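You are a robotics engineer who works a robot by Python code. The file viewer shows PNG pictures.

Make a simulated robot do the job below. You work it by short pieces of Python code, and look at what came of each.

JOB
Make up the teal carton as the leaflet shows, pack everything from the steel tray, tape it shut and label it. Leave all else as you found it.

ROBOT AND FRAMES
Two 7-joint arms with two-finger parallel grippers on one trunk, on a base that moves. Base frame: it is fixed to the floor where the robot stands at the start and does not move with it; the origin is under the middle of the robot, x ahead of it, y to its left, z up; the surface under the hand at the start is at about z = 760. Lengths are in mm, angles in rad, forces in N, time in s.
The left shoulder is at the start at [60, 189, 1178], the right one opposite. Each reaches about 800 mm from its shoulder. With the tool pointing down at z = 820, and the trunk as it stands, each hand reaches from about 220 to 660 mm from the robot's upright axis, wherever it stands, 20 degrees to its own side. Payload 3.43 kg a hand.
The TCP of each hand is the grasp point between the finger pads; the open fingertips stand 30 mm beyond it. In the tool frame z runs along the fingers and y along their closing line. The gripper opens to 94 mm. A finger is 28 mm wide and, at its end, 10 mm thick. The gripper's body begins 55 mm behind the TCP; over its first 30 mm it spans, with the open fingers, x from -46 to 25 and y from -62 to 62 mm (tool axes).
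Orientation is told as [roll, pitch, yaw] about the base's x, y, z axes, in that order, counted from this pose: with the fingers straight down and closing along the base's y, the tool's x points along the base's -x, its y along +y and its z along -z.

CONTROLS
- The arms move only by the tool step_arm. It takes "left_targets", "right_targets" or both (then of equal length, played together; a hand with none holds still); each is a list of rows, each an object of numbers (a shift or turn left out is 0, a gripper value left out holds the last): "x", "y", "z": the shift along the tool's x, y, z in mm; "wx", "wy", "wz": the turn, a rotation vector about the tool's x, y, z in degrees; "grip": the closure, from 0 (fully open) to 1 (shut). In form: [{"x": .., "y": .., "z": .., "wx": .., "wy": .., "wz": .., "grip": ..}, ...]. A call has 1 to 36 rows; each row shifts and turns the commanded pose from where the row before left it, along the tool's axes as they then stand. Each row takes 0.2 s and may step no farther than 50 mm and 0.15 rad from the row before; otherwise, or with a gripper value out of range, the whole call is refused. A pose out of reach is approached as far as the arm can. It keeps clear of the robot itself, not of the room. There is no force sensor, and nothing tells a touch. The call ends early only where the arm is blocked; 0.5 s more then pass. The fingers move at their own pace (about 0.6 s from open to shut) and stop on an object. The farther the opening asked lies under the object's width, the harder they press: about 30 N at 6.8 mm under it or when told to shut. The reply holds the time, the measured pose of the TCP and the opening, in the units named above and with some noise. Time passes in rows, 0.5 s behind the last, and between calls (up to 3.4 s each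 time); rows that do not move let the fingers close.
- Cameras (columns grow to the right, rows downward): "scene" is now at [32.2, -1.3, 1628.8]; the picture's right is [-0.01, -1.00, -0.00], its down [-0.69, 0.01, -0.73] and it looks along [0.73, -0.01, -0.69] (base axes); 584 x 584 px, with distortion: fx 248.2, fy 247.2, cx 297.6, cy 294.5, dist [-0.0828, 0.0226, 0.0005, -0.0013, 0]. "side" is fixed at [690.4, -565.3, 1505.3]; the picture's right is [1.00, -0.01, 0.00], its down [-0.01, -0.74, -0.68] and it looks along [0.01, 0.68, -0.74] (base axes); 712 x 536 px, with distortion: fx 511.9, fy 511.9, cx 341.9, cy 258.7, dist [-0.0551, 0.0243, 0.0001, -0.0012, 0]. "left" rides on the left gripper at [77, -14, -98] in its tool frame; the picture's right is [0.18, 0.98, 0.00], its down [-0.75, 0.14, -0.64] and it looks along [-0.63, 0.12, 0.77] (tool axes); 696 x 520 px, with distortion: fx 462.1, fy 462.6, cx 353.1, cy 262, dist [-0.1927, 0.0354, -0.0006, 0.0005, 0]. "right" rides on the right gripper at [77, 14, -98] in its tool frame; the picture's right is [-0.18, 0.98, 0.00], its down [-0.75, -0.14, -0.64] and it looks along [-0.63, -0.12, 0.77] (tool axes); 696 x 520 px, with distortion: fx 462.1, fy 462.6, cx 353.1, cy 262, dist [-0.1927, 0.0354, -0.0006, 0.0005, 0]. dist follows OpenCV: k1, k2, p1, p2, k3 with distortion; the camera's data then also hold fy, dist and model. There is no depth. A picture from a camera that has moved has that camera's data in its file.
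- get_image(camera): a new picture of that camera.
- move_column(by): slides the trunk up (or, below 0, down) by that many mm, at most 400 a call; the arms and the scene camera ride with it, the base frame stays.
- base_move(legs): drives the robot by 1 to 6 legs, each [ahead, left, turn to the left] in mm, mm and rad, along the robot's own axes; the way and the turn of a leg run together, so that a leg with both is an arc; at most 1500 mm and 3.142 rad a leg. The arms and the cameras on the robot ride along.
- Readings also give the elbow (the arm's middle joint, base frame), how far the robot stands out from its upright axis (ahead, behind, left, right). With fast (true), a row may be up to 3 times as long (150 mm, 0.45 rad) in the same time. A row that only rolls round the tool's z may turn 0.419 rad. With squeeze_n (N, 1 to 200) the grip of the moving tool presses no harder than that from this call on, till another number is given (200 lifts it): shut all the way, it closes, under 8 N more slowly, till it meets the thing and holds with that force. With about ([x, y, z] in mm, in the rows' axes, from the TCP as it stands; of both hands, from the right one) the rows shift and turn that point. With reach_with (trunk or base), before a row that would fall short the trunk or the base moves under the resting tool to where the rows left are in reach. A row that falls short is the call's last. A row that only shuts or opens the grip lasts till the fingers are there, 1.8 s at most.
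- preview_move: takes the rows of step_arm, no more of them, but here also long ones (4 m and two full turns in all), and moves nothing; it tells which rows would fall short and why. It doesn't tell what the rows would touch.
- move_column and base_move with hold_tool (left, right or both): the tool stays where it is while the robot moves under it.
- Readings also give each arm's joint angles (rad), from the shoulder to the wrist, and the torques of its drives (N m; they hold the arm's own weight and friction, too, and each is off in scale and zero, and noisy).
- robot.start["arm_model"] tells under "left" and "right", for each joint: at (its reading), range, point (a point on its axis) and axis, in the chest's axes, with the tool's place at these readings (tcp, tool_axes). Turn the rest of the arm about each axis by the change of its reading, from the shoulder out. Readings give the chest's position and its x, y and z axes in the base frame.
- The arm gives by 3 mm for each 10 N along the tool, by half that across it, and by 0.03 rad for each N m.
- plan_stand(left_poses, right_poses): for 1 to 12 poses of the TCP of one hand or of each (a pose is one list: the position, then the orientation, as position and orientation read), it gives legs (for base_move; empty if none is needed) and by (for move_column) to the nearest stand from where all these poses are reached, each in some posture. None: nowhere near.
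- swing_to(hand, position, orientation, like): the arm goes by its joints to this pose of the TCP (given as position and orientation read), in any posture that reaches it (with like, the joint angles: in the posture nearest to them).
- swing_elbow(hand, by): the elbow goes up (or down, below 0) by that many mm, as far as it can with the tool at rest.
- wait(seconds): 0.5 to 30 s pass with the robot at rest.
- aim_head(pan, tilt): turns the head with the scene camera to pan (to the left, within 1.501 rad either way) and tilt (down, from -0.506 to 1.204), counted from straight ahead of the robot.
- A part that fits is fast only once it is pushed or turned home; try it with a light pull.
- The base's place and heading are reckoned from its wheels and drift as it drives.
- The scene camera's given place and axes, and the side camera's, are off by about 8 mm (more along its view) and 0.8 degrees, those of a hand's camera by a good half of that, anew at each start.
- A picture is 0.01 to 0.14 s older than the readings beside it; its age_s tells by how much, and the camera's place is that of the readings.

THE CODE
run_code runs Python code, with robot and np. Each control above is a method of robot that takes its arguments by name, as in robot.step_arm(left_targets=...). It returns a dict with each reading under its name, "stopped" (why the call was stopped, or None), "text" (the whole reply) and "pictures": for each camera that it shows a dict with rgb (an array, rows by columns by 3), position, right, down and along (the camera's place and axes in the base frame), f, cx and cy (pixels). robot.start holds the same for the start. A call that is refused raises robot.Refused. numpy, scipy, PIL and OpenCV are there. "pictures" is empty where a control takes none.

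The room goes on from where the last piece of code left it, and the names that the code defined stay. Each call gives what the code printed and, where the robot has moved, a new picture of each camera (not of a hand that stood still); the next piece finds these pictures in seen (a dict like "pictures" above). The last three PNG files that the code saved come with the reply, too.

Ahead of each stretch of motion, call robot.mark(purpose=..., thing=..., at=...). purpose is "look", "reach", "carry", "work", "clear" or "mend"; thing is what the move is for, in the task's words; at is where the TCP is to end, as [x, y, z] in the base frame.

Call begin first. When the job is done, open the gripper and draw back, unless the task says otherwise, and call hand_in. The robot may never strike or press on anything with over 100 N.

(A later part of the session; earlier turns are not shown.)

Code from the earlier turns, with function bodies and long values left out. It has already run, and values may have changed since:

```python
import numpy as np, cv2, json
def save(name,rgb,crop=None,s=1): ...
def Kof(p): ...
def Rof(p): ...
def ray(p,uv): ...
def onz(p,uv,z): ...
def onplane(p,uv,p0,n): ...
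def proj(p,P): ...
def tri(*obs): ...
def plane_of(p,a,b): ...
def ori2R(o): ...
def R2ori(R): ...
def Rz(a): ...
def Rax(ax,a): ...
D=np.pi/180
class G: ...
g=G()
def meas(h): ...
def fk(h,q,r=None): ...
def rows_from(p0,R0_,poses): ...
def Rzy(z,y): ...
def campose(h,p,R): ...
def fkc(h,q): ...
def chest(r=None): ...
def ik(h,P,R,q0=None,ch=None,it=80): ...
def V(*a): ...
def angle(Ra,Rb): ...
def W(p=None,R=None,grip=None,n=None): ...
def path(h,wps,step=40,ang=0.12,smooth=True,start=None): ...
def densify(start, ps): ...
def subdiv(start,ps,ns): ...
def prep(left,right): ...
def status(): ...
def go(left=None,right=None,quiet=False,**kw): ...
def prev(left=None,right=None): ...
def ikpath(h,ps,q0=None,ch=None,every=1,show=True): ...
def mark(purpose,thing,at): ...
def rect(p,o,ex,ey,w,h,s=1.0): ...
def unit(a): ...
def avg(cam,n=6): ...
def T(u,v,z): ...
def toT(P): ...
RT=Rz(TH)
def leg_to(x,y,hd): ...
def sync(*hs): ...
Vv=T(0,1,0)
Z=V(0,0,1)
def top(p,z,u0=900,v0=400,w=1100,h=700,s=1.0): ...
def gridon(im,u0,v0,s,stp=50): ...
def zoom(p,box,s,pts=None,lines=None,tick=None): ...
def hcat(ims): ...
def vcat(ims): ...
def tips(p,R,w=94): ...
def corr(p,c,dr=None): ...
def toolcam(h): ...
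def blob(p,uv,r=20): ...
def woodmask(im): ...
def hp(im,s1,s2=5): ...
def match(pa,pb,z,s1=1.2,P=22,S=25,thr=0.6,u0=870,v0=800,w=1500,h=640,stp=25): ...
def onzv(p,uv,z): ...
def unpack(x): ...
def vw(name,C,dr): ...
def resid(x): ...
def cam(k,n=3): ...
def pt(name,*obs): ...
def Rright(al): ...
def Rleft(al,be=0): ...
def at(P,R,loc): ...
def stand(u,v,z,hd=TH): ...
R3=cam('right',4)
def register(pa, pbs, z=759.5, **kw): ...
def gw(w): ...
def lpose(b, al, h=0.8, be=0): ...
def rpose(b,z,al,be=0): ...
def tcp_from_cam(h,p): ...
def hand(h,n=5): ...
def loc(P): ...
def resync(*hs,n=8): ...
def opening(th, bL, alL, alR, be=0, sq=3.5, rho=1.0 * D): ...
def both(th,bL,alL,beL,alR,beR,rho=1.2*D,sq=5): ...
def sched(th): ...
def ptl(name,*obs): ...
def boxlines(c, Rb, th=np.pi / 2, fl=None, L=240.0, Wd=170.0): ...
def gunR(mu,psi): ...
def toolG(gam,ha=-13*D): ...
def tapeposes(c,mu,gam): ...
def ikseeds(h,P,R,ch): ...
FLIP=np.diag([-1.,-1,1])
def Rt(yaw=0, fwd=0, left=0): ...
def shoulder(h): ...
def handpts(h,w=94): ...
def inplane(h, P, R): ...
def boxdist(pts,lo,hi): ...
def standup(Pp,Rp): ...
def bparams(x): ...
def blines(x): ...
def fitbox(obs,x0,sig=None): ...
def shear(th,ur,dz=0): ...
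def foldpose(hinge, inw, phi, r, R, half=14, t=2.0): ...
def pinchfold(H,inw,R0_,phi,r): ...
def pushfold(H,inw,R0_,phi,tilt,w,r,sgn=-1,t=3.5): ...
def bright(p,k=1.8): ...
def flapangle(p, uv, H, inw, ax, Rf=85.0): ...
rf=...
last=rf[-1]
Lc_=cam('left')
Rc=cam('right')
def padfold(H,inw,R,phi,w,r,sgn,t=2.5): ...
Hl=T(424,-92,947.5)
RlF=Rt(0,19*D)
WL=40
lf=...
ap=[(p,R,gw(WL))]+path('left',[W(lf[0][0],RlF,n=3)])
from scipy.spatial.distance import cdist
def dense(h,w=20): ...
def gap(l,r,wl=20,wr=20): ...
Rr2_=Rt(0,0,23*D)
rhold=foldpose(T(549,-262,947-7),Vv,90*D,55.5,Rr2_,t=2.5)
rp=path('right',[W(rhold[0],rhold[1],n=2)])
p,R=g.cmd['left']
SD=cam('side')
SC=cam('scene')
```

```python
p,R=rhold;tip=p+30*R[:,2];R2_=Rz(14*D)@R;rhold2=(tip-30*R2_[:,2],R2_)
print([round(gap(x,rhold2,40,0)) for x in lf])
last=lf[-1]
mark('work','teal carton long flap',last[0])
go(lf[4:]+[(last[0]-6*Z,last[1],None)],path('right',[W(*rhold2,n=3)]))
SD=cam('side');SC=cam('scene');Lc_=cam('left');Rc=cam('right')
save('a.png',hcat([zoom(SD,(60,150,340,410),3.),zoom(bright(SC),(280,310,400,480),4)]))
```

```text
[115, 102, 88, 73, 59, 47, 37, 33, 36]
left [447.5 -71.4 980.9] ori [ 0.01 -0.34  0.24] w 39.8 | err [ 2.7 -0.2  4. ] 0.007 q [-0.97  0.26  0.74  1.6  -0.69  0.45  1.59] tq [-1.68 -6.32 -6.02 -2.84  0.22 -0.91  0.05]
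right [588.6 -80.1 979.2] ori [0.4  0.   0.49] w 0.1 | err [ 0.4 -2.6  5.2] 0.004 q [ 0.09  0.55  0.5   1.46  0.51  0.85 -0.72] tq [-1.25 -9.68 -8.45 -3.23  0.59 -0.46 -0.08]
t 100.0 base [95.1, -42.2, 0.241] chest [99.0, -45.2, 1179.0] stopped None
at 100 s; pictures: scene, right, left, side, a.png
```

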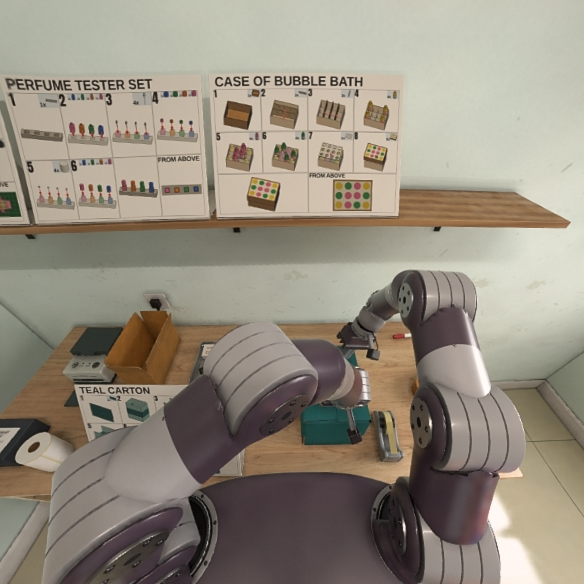

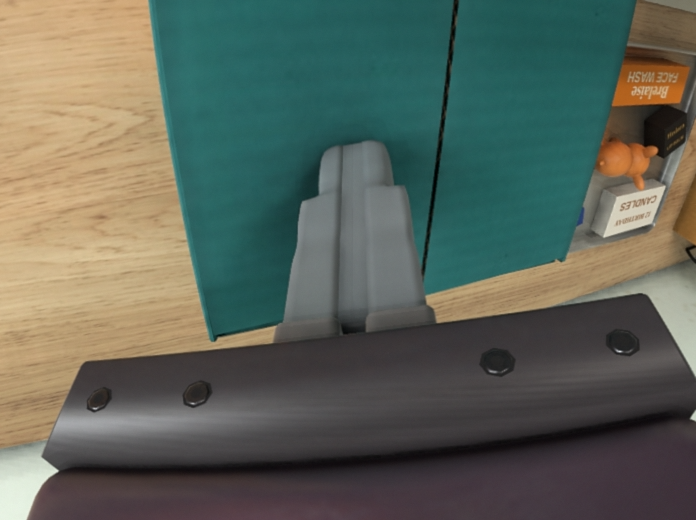

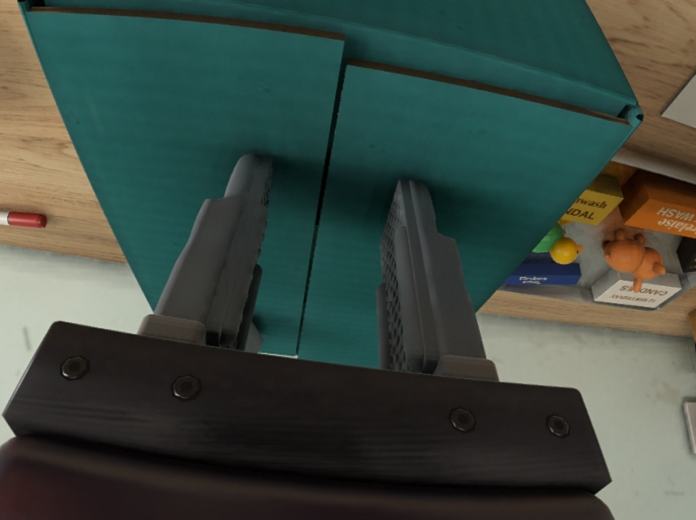

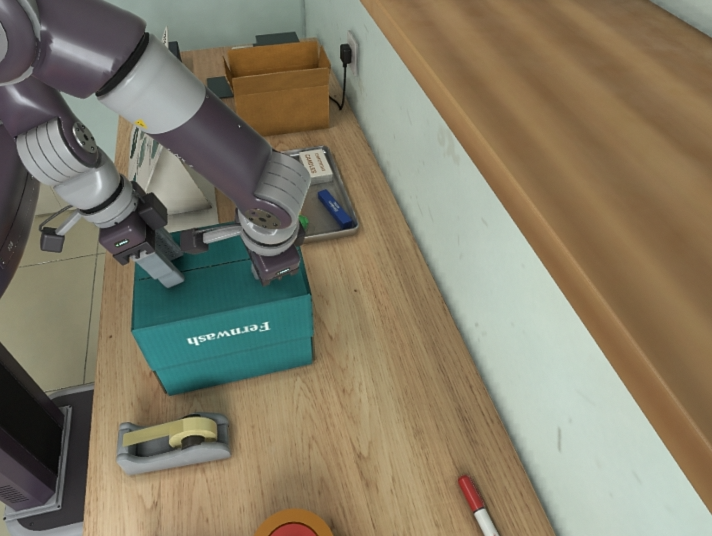

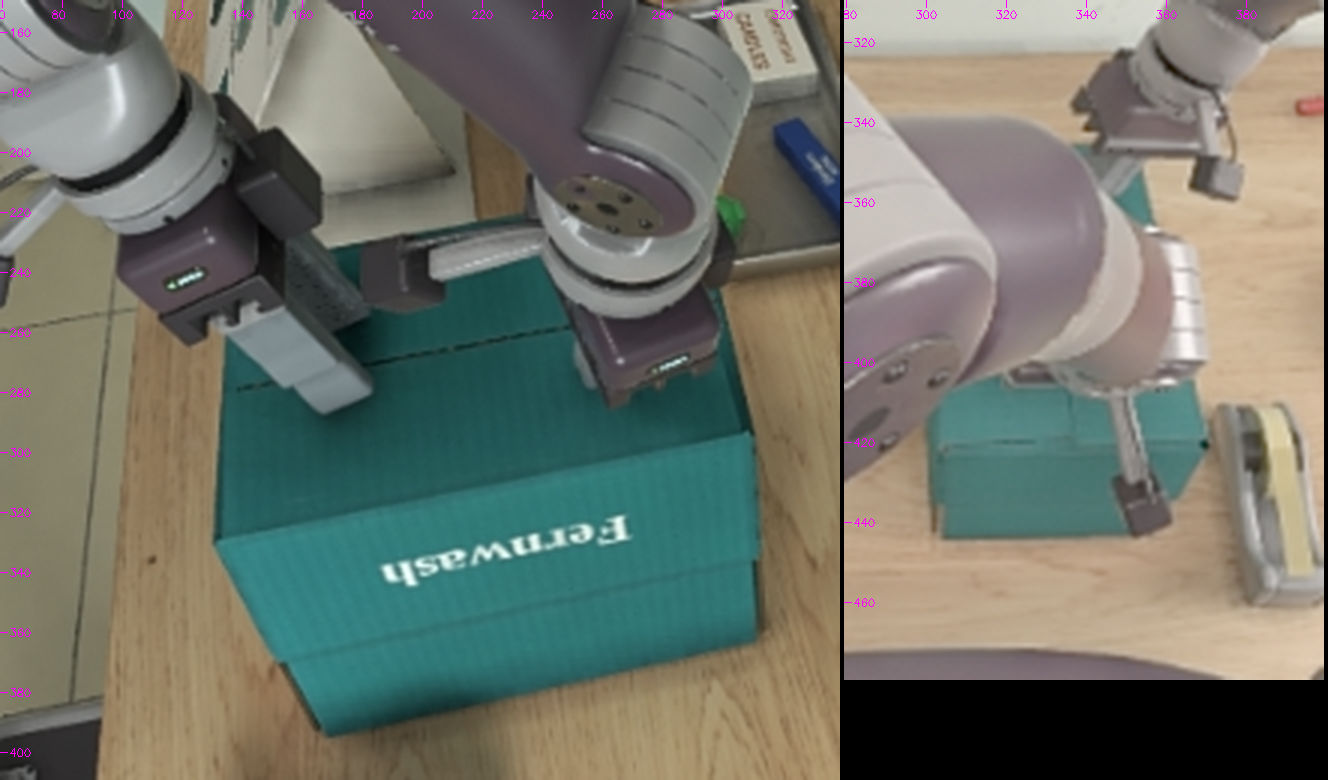

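```python
ha=-12.5*D;GAM=40*D
hG=T(np.cos(ha),np.sin(ha),0);yG=T(-np.sin(ha),np.cos(ha),0)
Pg=T(453,-560,794.5)-26*hG
Rg_=RT@toolG(GAM,ha)@FLIP
print(toT(Pg),Rg_.round(2))
for P in(Pg,Pg-90*Rg_[:,2]):
    print(ikseeds('right',P,Rg_,chest()))
tcpG=toT(Pg)-V(613,-631,787)
def gunpose(P,psi,mu=np.pi):
    Rg,m,n=gunR(mu,psi);return P+Rg@tcpG,Rg@toolG(GAM,ha)@FLIP
for nm,ch,ks in[('here',chest(),[(650,930,-20),(617,895,-20),(617,950,-20),(605,962,-20),(520,962,-20)]),('back160',stand(84-160,-66,1178),[(520,962,-20),(440,962,-35),(365,962,-55),(353,950,-62),(353,890,-62),(350,890,-35)])]:
    q=[0.2,0.9,0.1,1.5,-2.1,-1.1,0.5]
    for u,z,ps in ks:
        P,R=gunpose(T(u,-176,z),ps*D);q,e,a,pts=ik('right',P,R,q,ch);print(nm,u,z,toT(P).round(),q,round(e),round(a,2),'wrist',toT(pts[5]).round(),'elbow',toT(pts[3]).round(),round(gap(g.cmd['left'],(P,R),40,20)))
```

```text
[ 427.62 -554.37  794.5 ] [[ 0.77  0.03  0.64]
 [ 0.02 -1.    0.02]
 [ 0.64  0.   -0.77]]
[array([ 1.05,  0.71,  1.19,  1.11, -0.96, -0.62, -2.98]), array([ 1.05,  1.4 , -0.16,  2.05, -0.71, -0.81,  2.98]), array([1.05, 0.54, 1.64, 0.65, 1.92, 0.53, 0.48]), array([ 1.05,  1.43, -0.21,  2.08,  2.43,  0.81, -0.16])]
[array([ 1.2 ,  0.34,  1.29,  1.4 , -1.11, -0.64, -2.98]), array([ 1.2 ,  0.8 ,  0.53,  1.94, -0.87, -0.78,  2.98]), array([1.2 , 0.14, 1.63, 1.11, 1.83, 0.59, 0.4 ]), array([ 1.2 ,  1.15, -0.1 ,  2.31,  2.34,  0.84, -0.25])]
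here 650 930 [ 659. -183. 1130.] [ 0.17  0.85 -0.07  1.34 -2.21 -1.27  0.93] 0 0.0 wrist [ 641. -341. 1261.] elbow [ 396. -299. 1372.] 193
here 617 895 [ 626. -184. 1095.] [ 0.18  0.78  0.01  1.52 -2.16 -1.17  0.77] 0 0.0 wrist [ 608. -341. 1226.] elbow [ 387. -301. 1381.] 151
here 617 950 [ 626. -184. 1150.] [ 0.18  0.71 -0.04  1.5  -2.2  -1.25  0.89] 0 0.0 wrist [ 608. -341. 1281.] elbow [ 368. -297. 1403.] 172
here 605 962 [ 614. -183. 1162.] [ 0.18  0.66 -0.04  1.55 -2.2  -1.26  0.89] 0 0.0 wrist [ 596. -341. 1293.] elbow [ 357. -296. 1415.] 167
here 520 962 [ 529. -183. 1162.] [ 0.22  0.39  0.04  1.91 -2.17 -1.18  0.71] 0 0.0 wrist [ 511. -341. 1293.] elbow [ 298. -292. 1456.] 89
back160 520 962 [ 529. -183. 1162.] [ 0.16  0.97 -0.15  1.11 -2.24 -1.39  1.1 ] 0 0.0 wrist [ 511. -340. 1293.] elbow [ 249. -298. 1353.] 89
back160 440 962 [ 396. -183. 1158.] [ 0.23  0.4   0.06  1.93 -1.99 -1.08  0.4 ] 0 0.0 wrist [ 346. -341. 1280.] elbow [ 141. -292. 1452.] 8
back160 365 962 [ 257. -183. 1131.] [ 0.43  0.02  0.33  2.49 -1.66 -1.08 -0.52] 0 0.0 wrist [ 168. -340. 1228.] elbow [  63. -292. 1475.] 18
back160 353 950 [ 225. -183. 1105.] [ 0.54  0.01  0.51  2.54 -1.58 -1.14 -0.91] 0 0.0 wrist [ 125. -340. 1190.] elbow [  78. -312. 1457.] 40
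back160 353 890 [ 225. -183. 1045.] [ 0.54  0.2   0.72  2.4  -1.47 -1.15 -1.18] 0 0.0 wrist [ 125. -341. 1130.] elbow [ 136. -347. 1403.] 27
back160 350 890 [ 306. -184. 1086.] [ 0.3   0.31  0.23  2.25 -1.82 -0.98 -0.06] 0 0.0 wrist [ 256. -341. 1208.] elbow [ 134. -302. 1449.] 5
at 100 s; pictures: none, as the robot has not moved
```

```python
p,R=g.cmd['left'];lp=[(p-4*Z,R,None)]
p,R=g.cmd['right']
rp=path('right',[W(p+V(0,0,30)-8*Vv,n=2),W(T(540,-380,1060),Rt(-20*D,10*D,10*D),grip=gw(56),n=6)])
mark('reach','tape gun',Pg)
go(lp,rp)
Ppre=Pg-95*Rg_[:,2]+25*Z
ql=ik('right',Ppre,Rg_,[1.2,0.14,1.6,1.11,-1.3,-0.59,-2.74])[0];print(ql)
qa=np.array(g.r['right_joint angles']);c,C=chest()
for s in np.linspace(0,1,9):
    p,R,pts,_=fkc('right',qa+(ql-qa)*s);P=C@p+c;R=C@R
    print(round(s,2),toT(P).round(),'low',(P+handpts('right',56)@R.T)[:,2].min().round(),'gap',round(gap(g.cmd['left'],(P,R),40,56)))
```

```text
left [446.8 -72.9 980. ] ori [ 0.   -0.34  0.24] w 39.8 | err [ 2.  -1.7  7.1] 0.004 q [-0.98  0.26  0.74  1.6  -0.69  0.44  1.59] tq [-0.61 -3.18 -2.63 -0.24  0.26 -0.05 -0.08]
right [ 617.3 -239.  1062.8] ori [ 0.23 -0.1  -0.12] w 56.1 | err [ 1.3 -1.3  2.8] 0.008 q [ 0.41  0.28  0.45  1.62  0.35  0.73 -0.31] tq [ -0.07 -10.16 -10.15  -4.4    0.25  -0.23   0.01]
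t 102.7 base [95.1, -42.2, 0.241] chest [99.3, -45.7, 1178.8] stopped None
[ 1.21  0.03  1.58  1.25 -1.36 -0.58 -2.69]
0.0 [ 539. -380. 1064.] low 1025.0 gap 125
0.12 [ 517. -452. 1034.] low 1001.0 gap 188
0.25 [ 493. -512. 1010.] low 971.0 gap 214
0.38 [ 469. -558.  990.] low 948.0 gap 220
0.5 [ 446. -588.  971.] low 926.0 gap 227
0.62 [ 424. -601.  951.] low 907.0 gap 235
0.75 [ 405. -597.  931.] low 890.0 gap 243
0.88 [ 386. -577.  910.] low 874.0 gap 254
1.0 [ 368. -541.  892.] low 860.0 gap 256
at 103 s; pictures: scene, right, side
```

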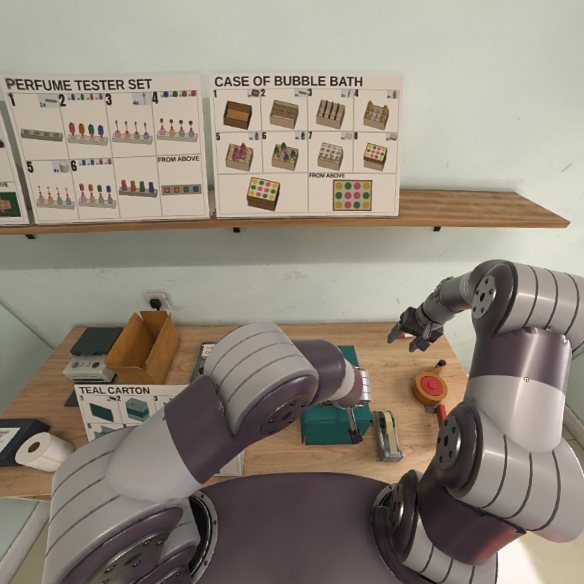

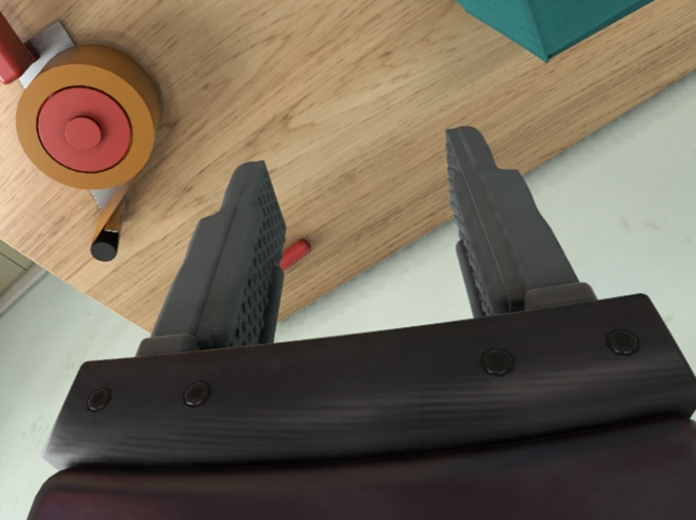

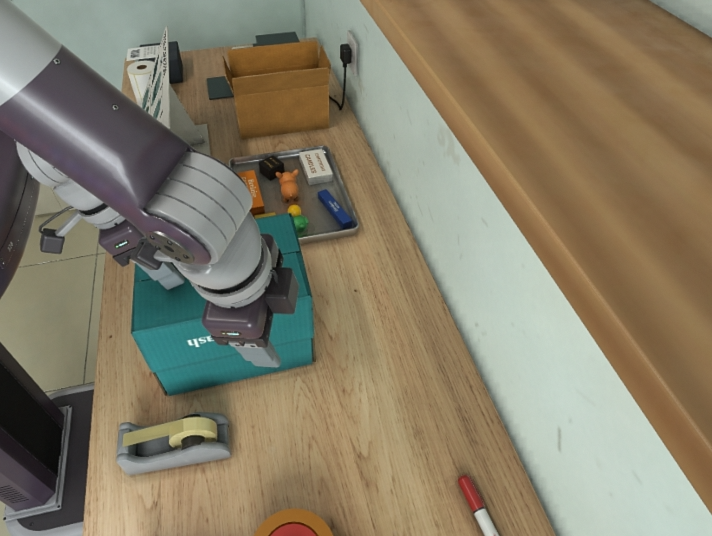

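```python
Rgun0=cam('right')
mark('reach','tape gun',Ppre)
g.r=robot.swing_to(hand='right',position=[float(x) for x in Ppre],orientation=[float(x) for x in R2ori(Rg_)],like=[float(x) for x in ql])
g.cmd['right']=(Ppre,Rg_);status()
Rc=cam('right');save('a.png',zoom(Rc,(0,0,696,400),2))
```

```text
left [446.7 -72.7 980.1] ori [ 0.   -0.34  0.24] w 39.8 | err [ 1.9 -1.5  7.2] 0.005 q [-0.97  0.28  0.69  1.64 -0.7   0.44  1.6 ] tq [-0.65 -3.14 -2.5  -0.53  0.32 -0.28  0.03]
right [ 488.8 -436.   892.5] ori [-0.    0.7  -3.11] w 56.1 | err [ 0.5 -0.3  0.2] 0.006 q [ 1.22  0.04  1.51  1.32 -1.34 -0.59 -2.72] tq [ 0.6  -7.89 -8.9  -2.2   0.31 -0.98 -0.08]
t 105.3 base [95.1, -42.2, 0.241] chest [99.2, -46.7, 1174.0] stopped None
at 105 s; pictures: scene, right, side, a.png
```

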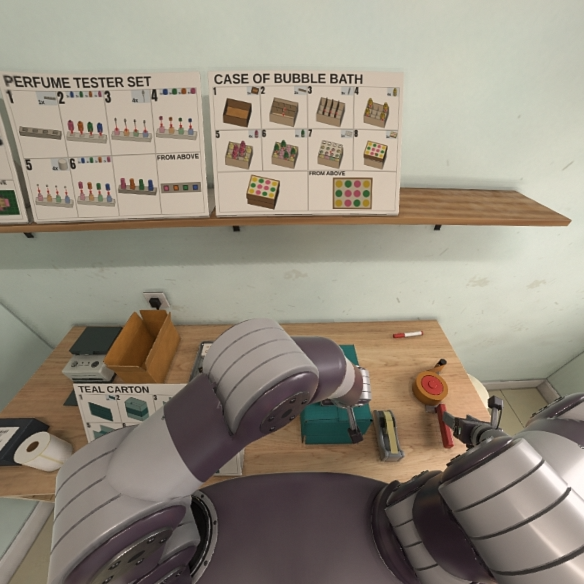

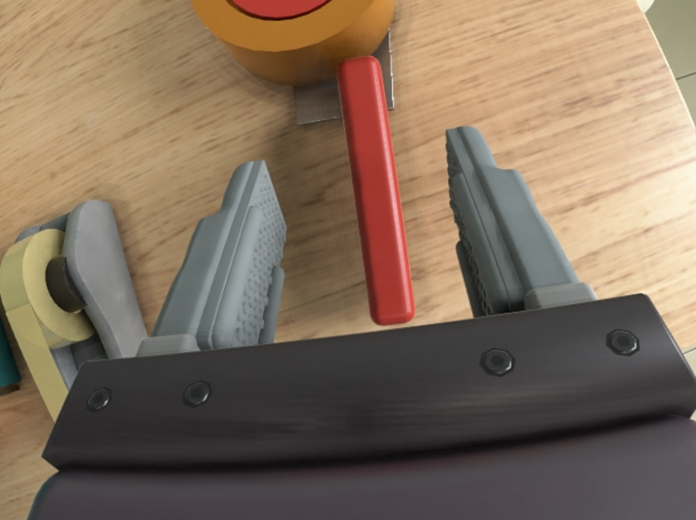

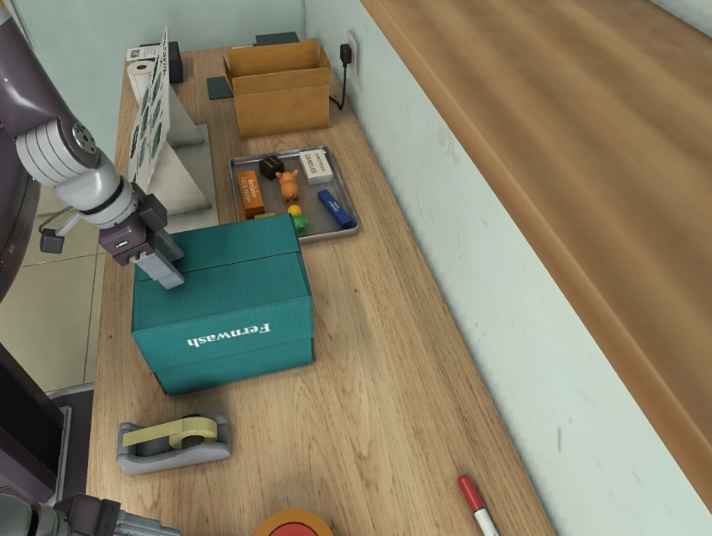

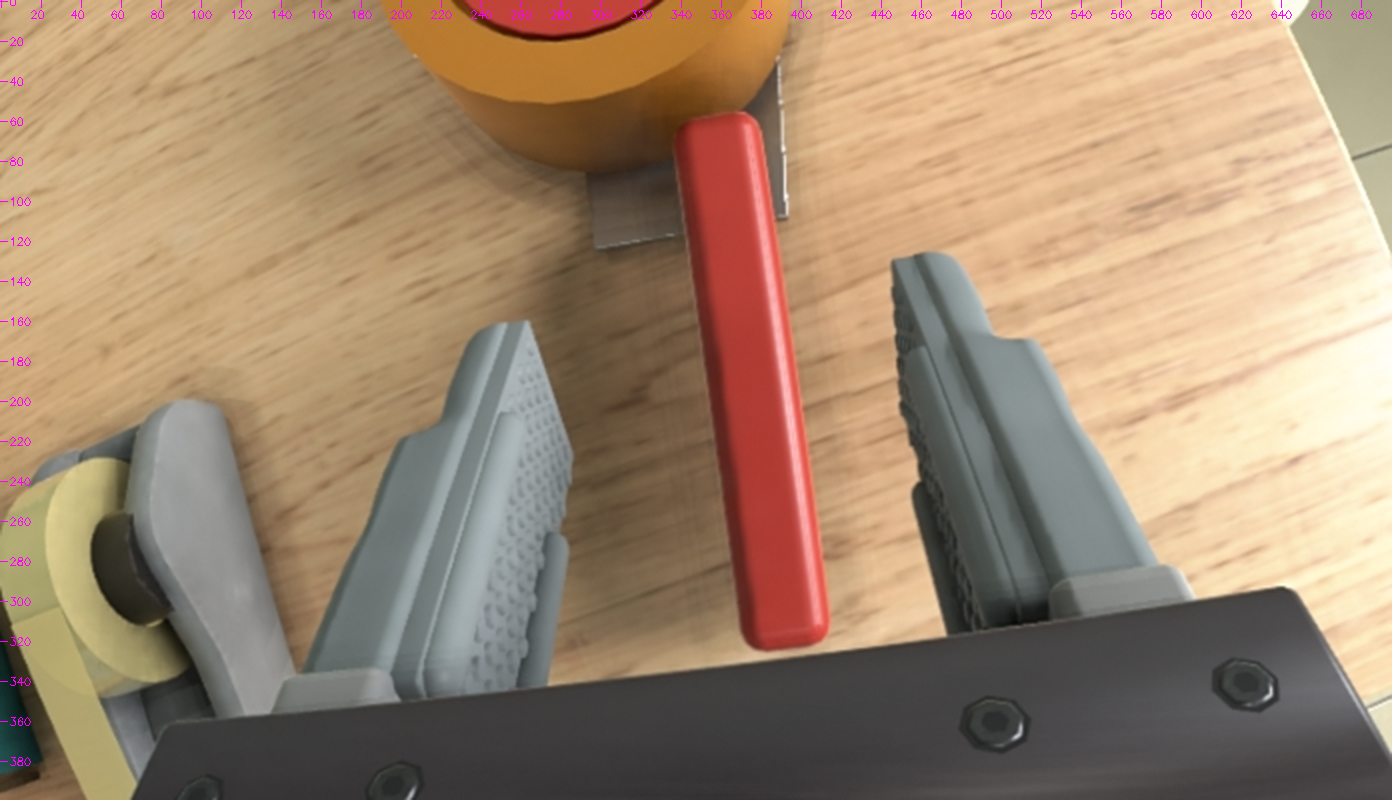

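```python
Rgun1=Rc;SC=cam('scene')
for z in(798,802): print(z,[toT(onz(Rc,uv,z)).round(1) for uv in[(338,65),(378,57),(371,322),(414,315),(358,57),(392,323)]])
print('plate',toT(onz(Rc,(297,123),762)),toT(onz(Rc,(393,107),762)))
pt('plate corner',(Rc,(297,123)),(Rgun0,(58,19)))
print('roller top',toT(onz(Rgun0,(104,250),812)),'hub',toT(onz(Rgun0,(84,132),818)))
pt('roller top',(Rgun0,(104,250)),(R3,(264,258)),(SC,(443,361.5)))
pt('knob top',(Rgun0,(84,132)),(R3,(359.5,106)),(SC,(433,385.5)))
save('a.png',hcat([zoom(Rgun0,(0,0,180,280),4),zoom(SC,(405,350,470,455),9)]))
```

```text
798 [array([ 459.4, -553.3,  798. ]), array([ 455.6, -573.2,  798. ]), array([ 334.9, -524.5,  798. ]), array([ 331.1, -545.2,  798. ]), array([ 459.4, -564. ,  798. ]), array([ 331. , -533.9,  798. ])]
802 [array([ 457.6, -553.3,  802. ]), array([ 453.8, -572.8,  802. ]), array([ 335.3, -525. ,  802. ]), array([ 331.6, -545.3,  802. ]), array([ 457.6, -563.8,  802. ]), array([ 331.6, -534.3,  802. ])]
plate [ 452.15 -519.51  762.  ] [ 439.85 -573.85  762.  ]
plate corner [ 451.7 -519.2  761.7] [0.6, 0.6]
roller top [ 611.47 -630.29  812.  ] hub [ 521.33 -546.3   818.  ]
roller top [ 610.4 -629.5  814.1] [0.7, 0.9, 1.3]
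knob top [ 520.1 -549.1  814.4] [2.1, 2.2, 4.2]
at 105 s; pictures: a.png
```

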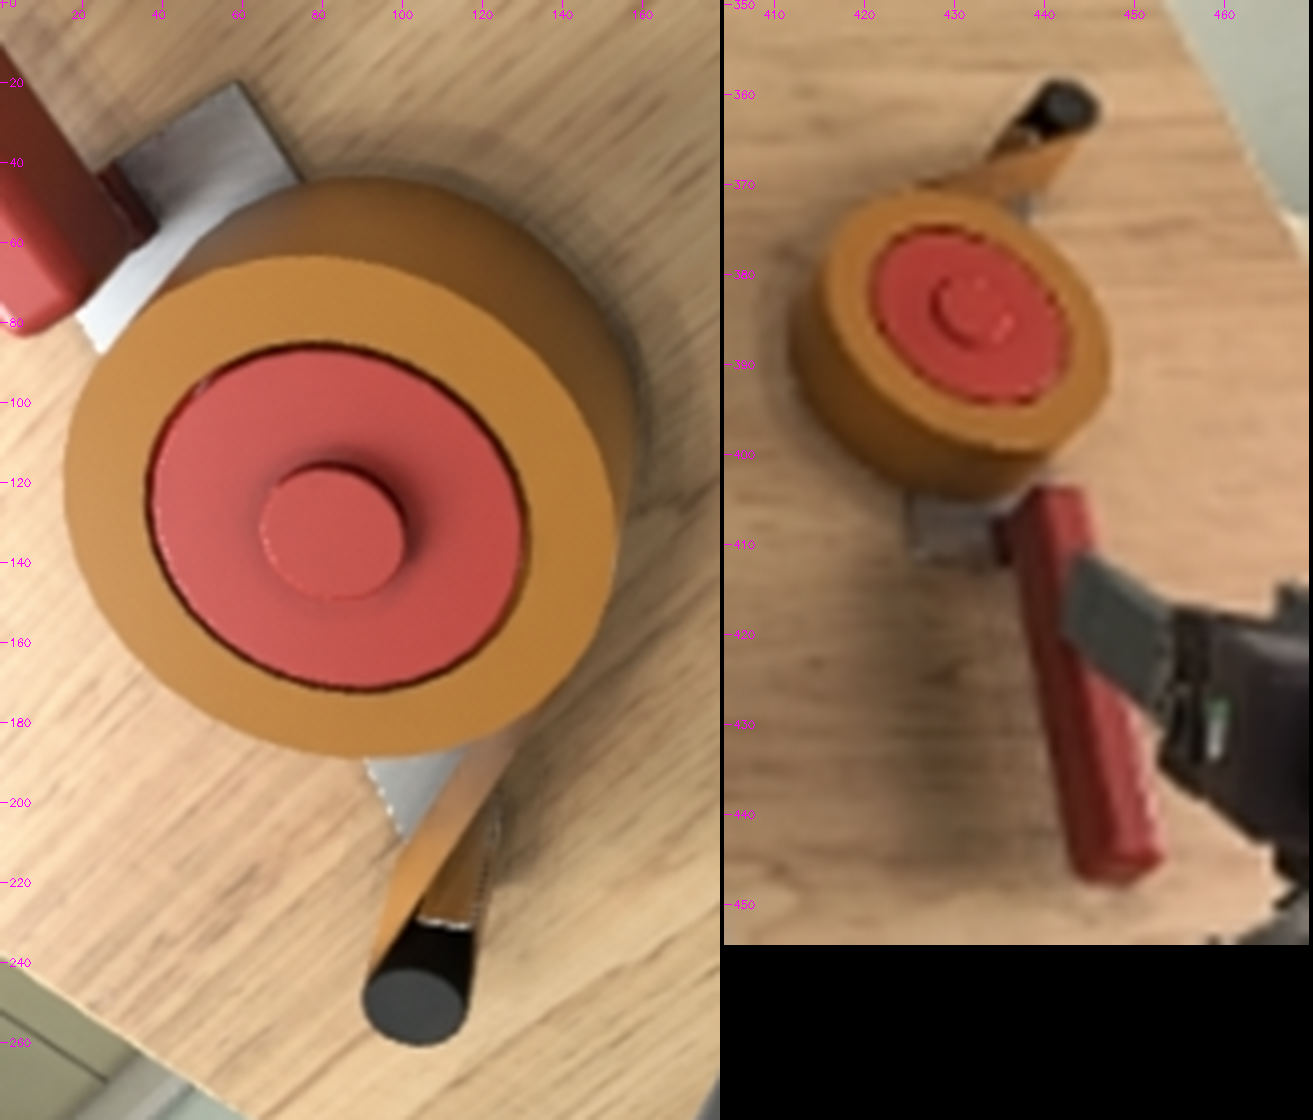

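```python
ha=-13*D
hG=T(np.cos(ha),np.sin(ha),0);yG=T(-np.sin(ha),np.cos(ha),0)
Pg=T(457.5,-563.5,795)-31*hG
Rg_=RT@toolG(GAM,ha)@FLIP
resync('right')
rp=path('right',[W(Pg-22*hG+45*Z,Rg_,grip=gw(46),n=3),W(Pg,n=3)])
prev(None,rp)
mark('reach','tape gun',Pg)
go(None,rp)
```

```text
6 rows: every row is in reach
left [446.7 -72.6 980. ] ori [ 0.   -0.34  0.24] w 39.8 | err [ 1.9 -1.4  7.1] 0.005 q [-0.97  0.29  0.67  1.66 -0.71  0.43  1.61] tq [-0.52 -2.47 -1.98 -0.17  0.3  -0.1   0.06]
right [ 550.  -435.7  793.8] ori [-0.    0.7  -3.13] w 46.0 | err [ 0.5  0.6 -1.2] 0.005 q [ 1.05  0.57  1.47  0.87 -1.08 -0.56 -2.81] tq [ -0.03 -10.93  -7.95  -2.3    0.32  -0.93  -0.07]
t 107.0 base [95.1, -42.2, 0.241] chest [99.4, -47.0, 1173.9] stopped None
at 107 s; pictures: scene, right, side
```

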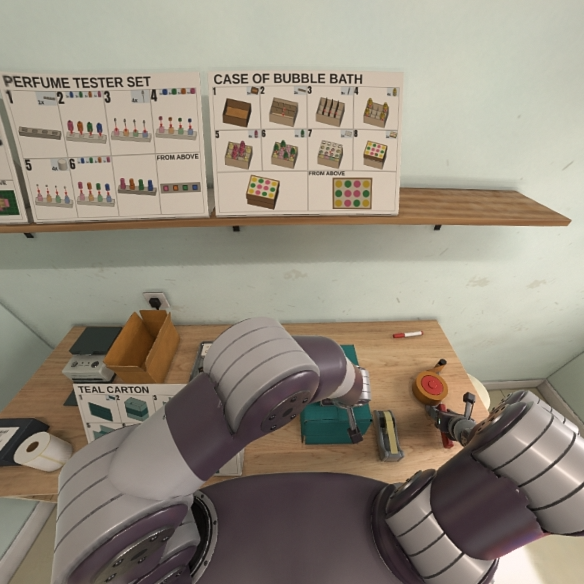

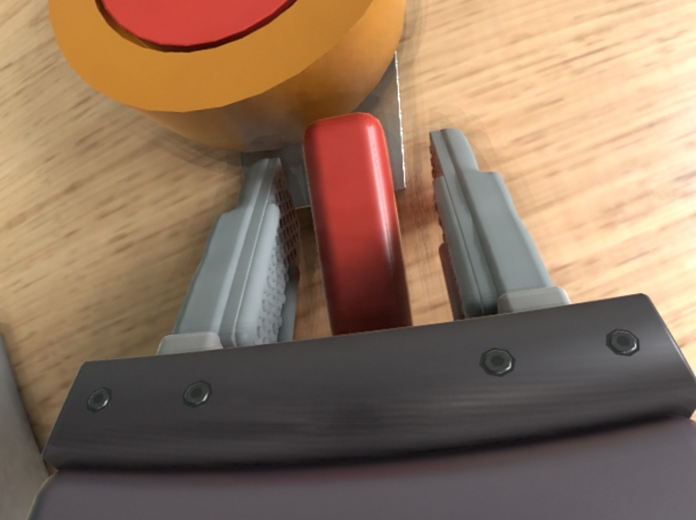

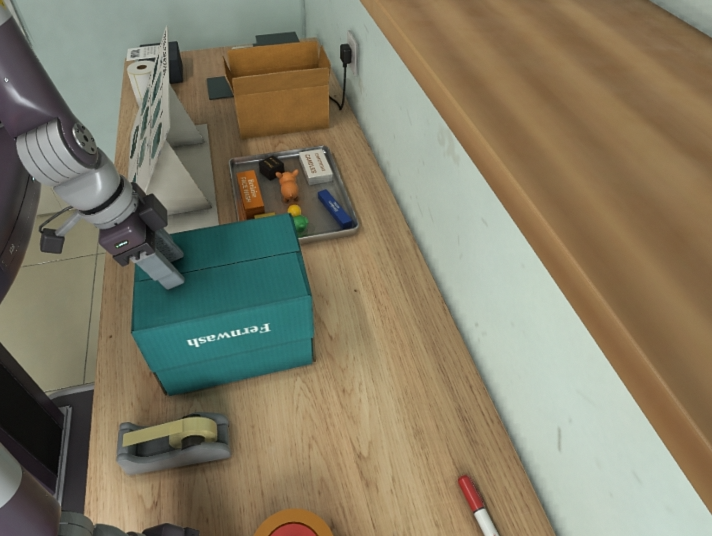

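```python
import inspect
status()
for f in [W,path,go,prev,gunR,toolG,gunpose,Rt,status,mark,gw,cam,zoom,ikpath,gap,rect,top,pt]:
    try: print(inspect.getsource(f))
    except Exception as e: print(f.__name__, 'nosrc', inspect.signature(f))
print(tcpG,Pg,toT(Pg),ha,GAM,hG,yG)
sd=cam('side'); sc=cam('scene'); rr=cam('right')
save(sd,'a.png') if False else None
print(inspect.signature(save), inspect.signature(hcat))
```

```text
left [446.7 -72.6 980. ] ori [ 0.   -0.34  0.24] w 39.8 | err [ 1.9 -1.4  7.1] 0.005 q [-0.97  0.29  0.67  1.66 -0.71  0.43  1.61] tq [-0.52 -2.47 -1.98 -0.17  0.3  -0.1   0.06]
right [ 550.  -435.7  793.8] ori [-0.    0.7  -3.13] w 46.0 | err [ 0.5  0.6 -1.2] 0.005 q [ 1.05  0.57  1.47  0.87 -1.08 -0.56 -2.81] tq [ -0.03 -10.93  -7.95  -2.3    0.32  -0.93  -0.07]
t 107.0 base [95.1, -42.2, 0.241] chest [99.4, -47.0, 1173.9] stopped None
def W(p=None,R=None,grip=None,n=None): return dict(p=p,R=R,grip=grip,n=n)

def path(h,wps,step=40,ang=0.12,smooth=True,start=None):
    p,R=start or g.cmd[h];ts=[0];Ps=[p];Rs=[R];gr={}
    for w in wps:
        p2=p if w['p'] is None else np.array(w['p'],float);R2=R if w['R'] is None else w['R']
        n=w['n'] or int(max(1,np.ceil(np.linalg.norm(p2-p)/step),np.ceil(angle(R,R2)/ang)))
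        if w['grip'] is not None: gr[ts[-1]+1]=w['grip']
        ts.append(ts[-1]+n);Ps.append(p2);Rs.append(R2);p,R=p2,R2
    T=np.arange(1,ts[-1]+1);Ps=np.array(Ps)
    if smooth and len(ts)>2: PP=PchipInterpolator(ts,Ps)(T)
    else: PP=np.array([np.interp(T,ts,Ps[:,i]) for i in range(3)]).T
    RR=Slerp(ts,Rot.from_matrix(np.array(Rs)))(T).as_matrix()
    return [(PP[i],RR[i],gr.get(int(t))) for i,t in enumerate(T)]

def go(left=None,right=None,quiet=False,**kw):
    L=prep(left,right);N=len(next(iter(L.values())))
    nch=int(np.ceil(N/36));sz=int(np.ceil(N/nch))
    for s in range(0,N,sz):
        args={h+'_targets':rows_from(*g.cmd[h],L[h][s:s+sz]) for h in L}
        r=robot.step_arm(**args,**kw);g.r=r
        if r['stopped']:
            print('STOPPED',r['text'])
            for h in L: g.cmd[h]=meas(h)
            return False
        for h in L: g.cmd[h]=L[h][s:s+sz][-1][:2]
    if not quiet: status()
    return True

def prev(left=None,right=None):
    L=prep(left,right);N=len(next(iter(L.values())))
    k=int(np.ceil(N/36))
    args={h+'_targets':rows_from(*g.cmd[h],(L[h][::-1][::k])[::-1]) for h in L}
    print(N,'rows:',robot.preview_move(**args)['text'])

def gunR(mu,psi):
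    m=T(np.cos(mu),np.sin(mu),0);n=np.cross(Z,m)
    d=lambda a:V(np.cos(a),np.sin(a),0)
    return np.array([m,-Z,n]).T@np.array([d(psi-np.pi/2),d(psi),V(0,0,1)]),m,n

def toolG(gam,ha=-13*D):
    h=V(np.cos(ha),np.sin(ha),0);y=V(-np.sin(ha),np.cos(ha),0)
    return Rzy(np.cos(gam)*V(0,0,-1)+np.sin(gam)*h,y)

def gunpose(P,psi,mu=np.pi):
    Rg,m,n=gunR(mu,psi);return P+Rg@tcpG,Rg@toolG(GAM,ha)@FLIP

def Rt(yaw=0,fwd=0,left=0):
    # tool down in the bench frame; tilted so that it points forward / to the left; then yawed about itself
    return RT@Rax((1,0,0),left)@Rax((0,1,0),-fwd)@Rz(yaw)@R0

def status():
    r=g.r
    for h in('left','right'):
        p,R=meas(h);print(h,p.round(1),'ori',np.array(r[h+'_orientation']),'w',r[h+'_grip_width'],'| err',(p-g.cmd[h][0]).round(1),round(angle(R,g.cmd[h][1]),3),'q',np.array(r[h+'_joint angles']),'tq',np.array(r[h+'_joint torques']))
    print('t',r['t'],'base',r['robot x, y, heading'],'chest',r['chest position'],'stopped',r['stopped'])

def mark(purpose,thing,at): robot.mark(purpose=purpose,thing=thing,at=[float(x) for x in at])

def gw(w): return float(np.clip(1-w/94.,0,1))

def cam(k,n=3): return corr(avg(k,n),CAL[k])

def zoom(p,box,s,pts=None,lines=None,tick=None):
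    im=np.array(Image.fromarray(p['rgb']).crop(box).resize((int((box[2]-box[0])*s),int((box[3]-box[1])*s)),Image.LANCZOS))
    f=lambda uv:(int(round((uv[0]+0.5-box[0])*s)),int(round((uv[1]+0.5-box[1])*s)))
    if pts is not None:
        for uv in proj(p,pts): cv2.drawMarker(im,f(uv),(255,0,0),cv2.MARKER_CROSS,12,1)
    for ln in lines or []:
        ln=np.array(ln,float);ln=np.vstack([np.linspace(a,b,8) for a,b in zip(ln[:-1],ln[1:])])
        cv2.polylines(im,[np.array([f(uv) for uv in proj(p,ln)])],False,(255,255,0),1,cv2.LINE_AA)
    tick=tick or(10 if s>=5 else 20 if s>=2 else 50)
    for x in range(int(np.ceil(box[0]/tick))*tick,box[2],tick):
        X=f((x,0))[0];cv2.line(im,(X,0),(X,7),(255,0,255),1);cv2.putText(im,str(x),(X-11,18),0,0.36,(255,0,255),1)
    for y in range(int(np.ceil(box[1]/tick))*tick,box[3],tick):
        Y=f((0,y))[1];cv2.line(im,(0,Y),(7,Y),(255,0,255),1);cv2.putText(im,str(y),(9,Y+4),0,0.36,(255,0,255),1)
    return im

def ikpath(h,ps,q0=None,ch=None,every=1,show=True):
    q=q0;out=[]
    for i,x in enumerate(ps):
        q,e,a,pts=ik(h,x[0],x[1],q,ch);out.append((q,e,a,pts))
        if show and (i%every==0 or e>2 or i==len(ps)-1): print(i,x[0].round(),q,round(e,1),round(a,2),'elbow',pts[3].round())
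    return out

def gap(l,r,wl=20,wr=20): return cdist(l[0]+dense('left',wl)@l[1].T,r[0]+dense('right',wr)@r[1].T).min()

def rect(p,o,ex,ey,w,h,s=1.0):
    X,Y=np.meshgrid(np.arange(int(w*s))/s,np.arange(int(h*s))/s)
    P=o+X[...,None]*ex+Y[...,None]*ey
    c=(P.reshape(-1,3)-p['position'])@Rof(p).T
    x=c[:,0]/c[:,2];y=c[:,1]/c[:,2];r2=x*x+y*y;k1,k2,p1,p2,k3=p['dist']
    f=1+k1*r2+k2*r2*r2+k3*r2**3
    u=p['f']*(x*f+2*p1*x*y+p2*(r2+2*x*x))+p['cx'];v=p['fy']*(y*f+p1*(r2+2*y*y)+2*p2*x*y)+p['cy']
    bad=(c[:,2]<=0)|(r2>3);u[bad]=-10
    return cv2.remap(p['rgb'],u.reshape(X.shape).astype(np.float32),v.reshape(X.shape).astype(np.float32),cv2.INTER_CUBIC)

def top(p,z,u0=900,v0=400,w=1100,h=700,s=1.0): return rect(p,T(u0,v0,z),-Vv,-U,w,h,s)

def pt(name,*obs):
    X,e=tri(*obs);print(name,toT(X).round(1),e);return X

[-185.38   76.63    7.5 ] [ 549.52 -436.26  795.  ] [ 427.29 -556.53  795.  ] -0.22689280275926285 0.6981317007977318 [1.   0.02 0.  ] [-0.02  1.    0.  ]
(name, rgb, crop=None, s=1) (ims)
at 107 s; pictures: none, as the robot has not moved
```

```python
save('a.png',sd['rgb'],s=1.6); save('b.png',sc['rgb'],s=1.7); save('c.png',rr['rgb'],s=1.4)
```

```text
at 107 s; pictures: a.png, b.png, c.png
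```

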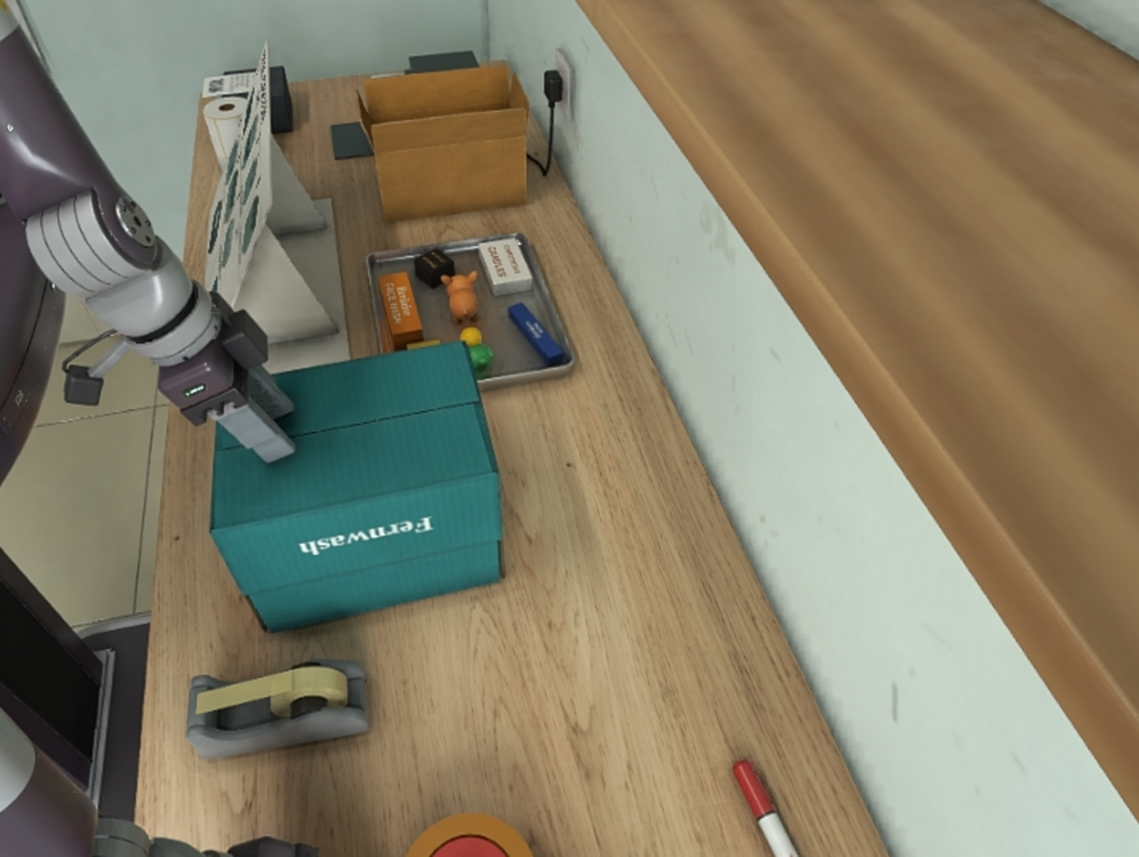

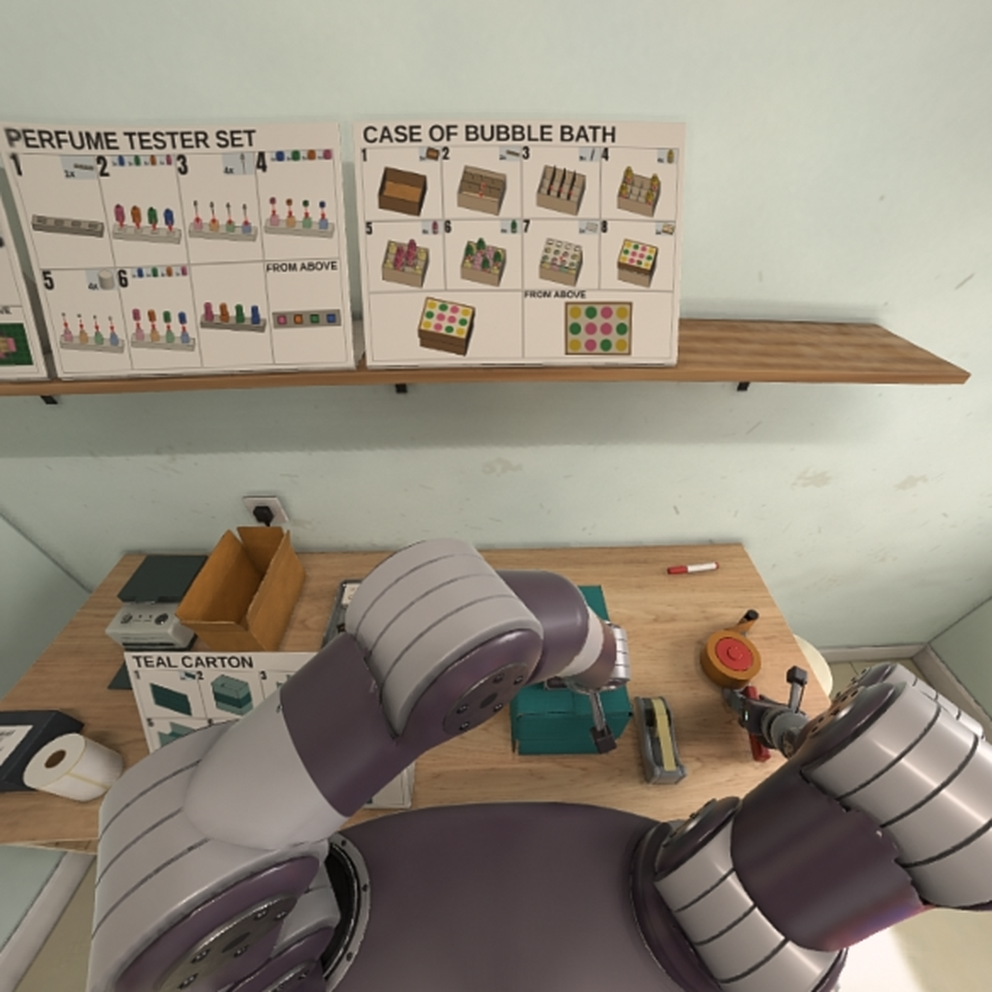

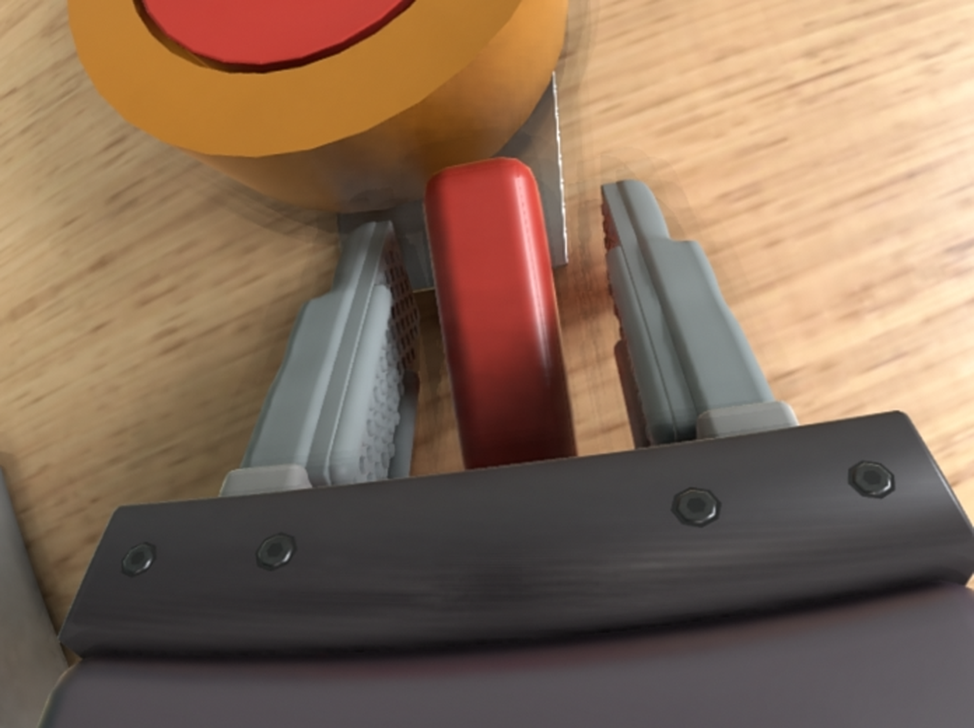

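```python
sc=cam('scene',6)
save('a.png',zoom(sc,(395,345,495,460),8))
save('b.png',top(sc,812,u0=700,v0=-430,w=280,h=420,s=2.5))
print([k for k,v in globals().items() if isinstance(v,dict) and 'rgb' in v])
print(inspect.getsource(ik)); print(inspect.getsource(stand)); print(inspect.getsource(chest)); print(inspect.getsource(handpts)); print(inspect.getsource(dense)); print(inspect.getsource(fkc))
```

```text
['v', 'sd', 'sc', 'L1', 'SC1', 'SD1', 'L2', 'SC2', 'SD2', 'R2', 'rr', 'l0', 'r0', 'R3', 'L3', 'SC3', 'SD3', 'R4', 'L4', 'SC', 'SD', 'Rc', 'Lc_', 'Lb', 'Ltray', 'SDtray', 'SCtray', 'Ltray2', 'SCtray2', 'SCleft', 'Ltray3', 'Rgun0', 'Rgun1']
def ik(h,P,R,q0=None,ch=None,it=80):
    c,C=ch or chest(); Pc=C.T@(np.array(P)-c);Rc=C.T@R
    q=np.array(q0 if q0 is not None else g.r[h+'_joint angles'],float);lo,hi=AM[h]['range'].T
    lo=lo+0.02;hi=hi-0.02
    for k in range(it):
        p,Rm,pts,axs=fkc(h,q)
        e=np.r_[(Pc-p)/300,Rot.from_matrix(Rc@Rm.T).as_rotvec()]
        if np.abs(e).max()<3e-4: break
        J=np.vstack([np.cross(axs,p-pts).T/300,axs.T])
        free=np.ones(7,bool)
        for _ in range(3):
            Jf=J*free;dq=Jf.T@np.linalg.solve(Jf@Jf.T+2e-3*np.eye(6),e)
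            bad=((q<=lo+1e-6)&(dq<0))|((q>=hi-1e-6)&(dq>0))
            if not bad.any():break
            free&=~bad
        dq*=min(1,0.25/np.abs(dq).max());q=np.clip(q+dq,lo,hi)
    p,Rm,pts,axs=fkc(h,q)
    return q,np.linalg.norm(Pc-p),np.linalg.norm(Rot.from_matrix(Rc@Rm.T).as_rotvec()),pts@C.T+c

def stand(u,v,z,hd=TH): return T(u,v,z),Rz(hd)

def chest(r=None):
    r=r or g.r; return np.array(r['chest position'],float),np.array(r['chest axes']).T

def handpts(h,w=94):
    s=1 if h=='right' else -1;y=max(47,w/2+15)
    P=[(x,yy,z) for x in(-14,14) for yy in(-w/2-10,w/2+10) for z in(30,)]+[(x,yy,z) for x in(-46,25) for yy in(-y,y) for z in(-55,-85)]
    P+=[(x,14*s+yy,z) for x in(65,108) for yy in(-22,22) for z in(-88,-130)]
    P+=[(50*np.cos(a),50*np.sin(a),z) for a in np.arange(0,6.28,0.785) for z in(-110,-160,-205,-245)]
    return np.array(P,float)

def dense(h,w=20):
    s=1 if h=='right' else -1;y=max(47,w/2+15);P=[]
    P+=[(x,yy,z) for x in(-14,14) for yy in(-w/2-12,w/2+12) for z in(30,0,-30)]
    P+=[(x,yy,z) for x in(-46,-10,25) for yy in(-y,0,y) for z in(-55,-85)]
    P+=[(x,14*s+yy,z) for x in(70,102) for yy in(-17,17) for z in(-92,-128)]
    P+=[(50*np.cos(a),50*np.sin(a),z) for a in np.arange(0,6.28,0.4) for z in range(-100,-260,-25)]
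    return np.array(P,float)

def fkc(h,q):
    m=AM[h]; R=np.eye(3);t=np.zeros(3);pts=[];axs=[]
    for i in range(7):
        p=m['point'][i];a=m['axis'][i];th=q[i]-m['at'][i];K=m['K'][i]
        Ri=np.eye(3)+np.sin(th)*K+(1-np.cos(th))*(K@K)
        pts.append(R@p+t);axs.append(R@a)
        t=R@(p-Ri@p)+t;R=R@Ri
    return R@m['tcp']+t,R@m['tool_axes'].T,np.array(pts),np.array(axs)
at 107 s; pictures: a.png, b.png
```

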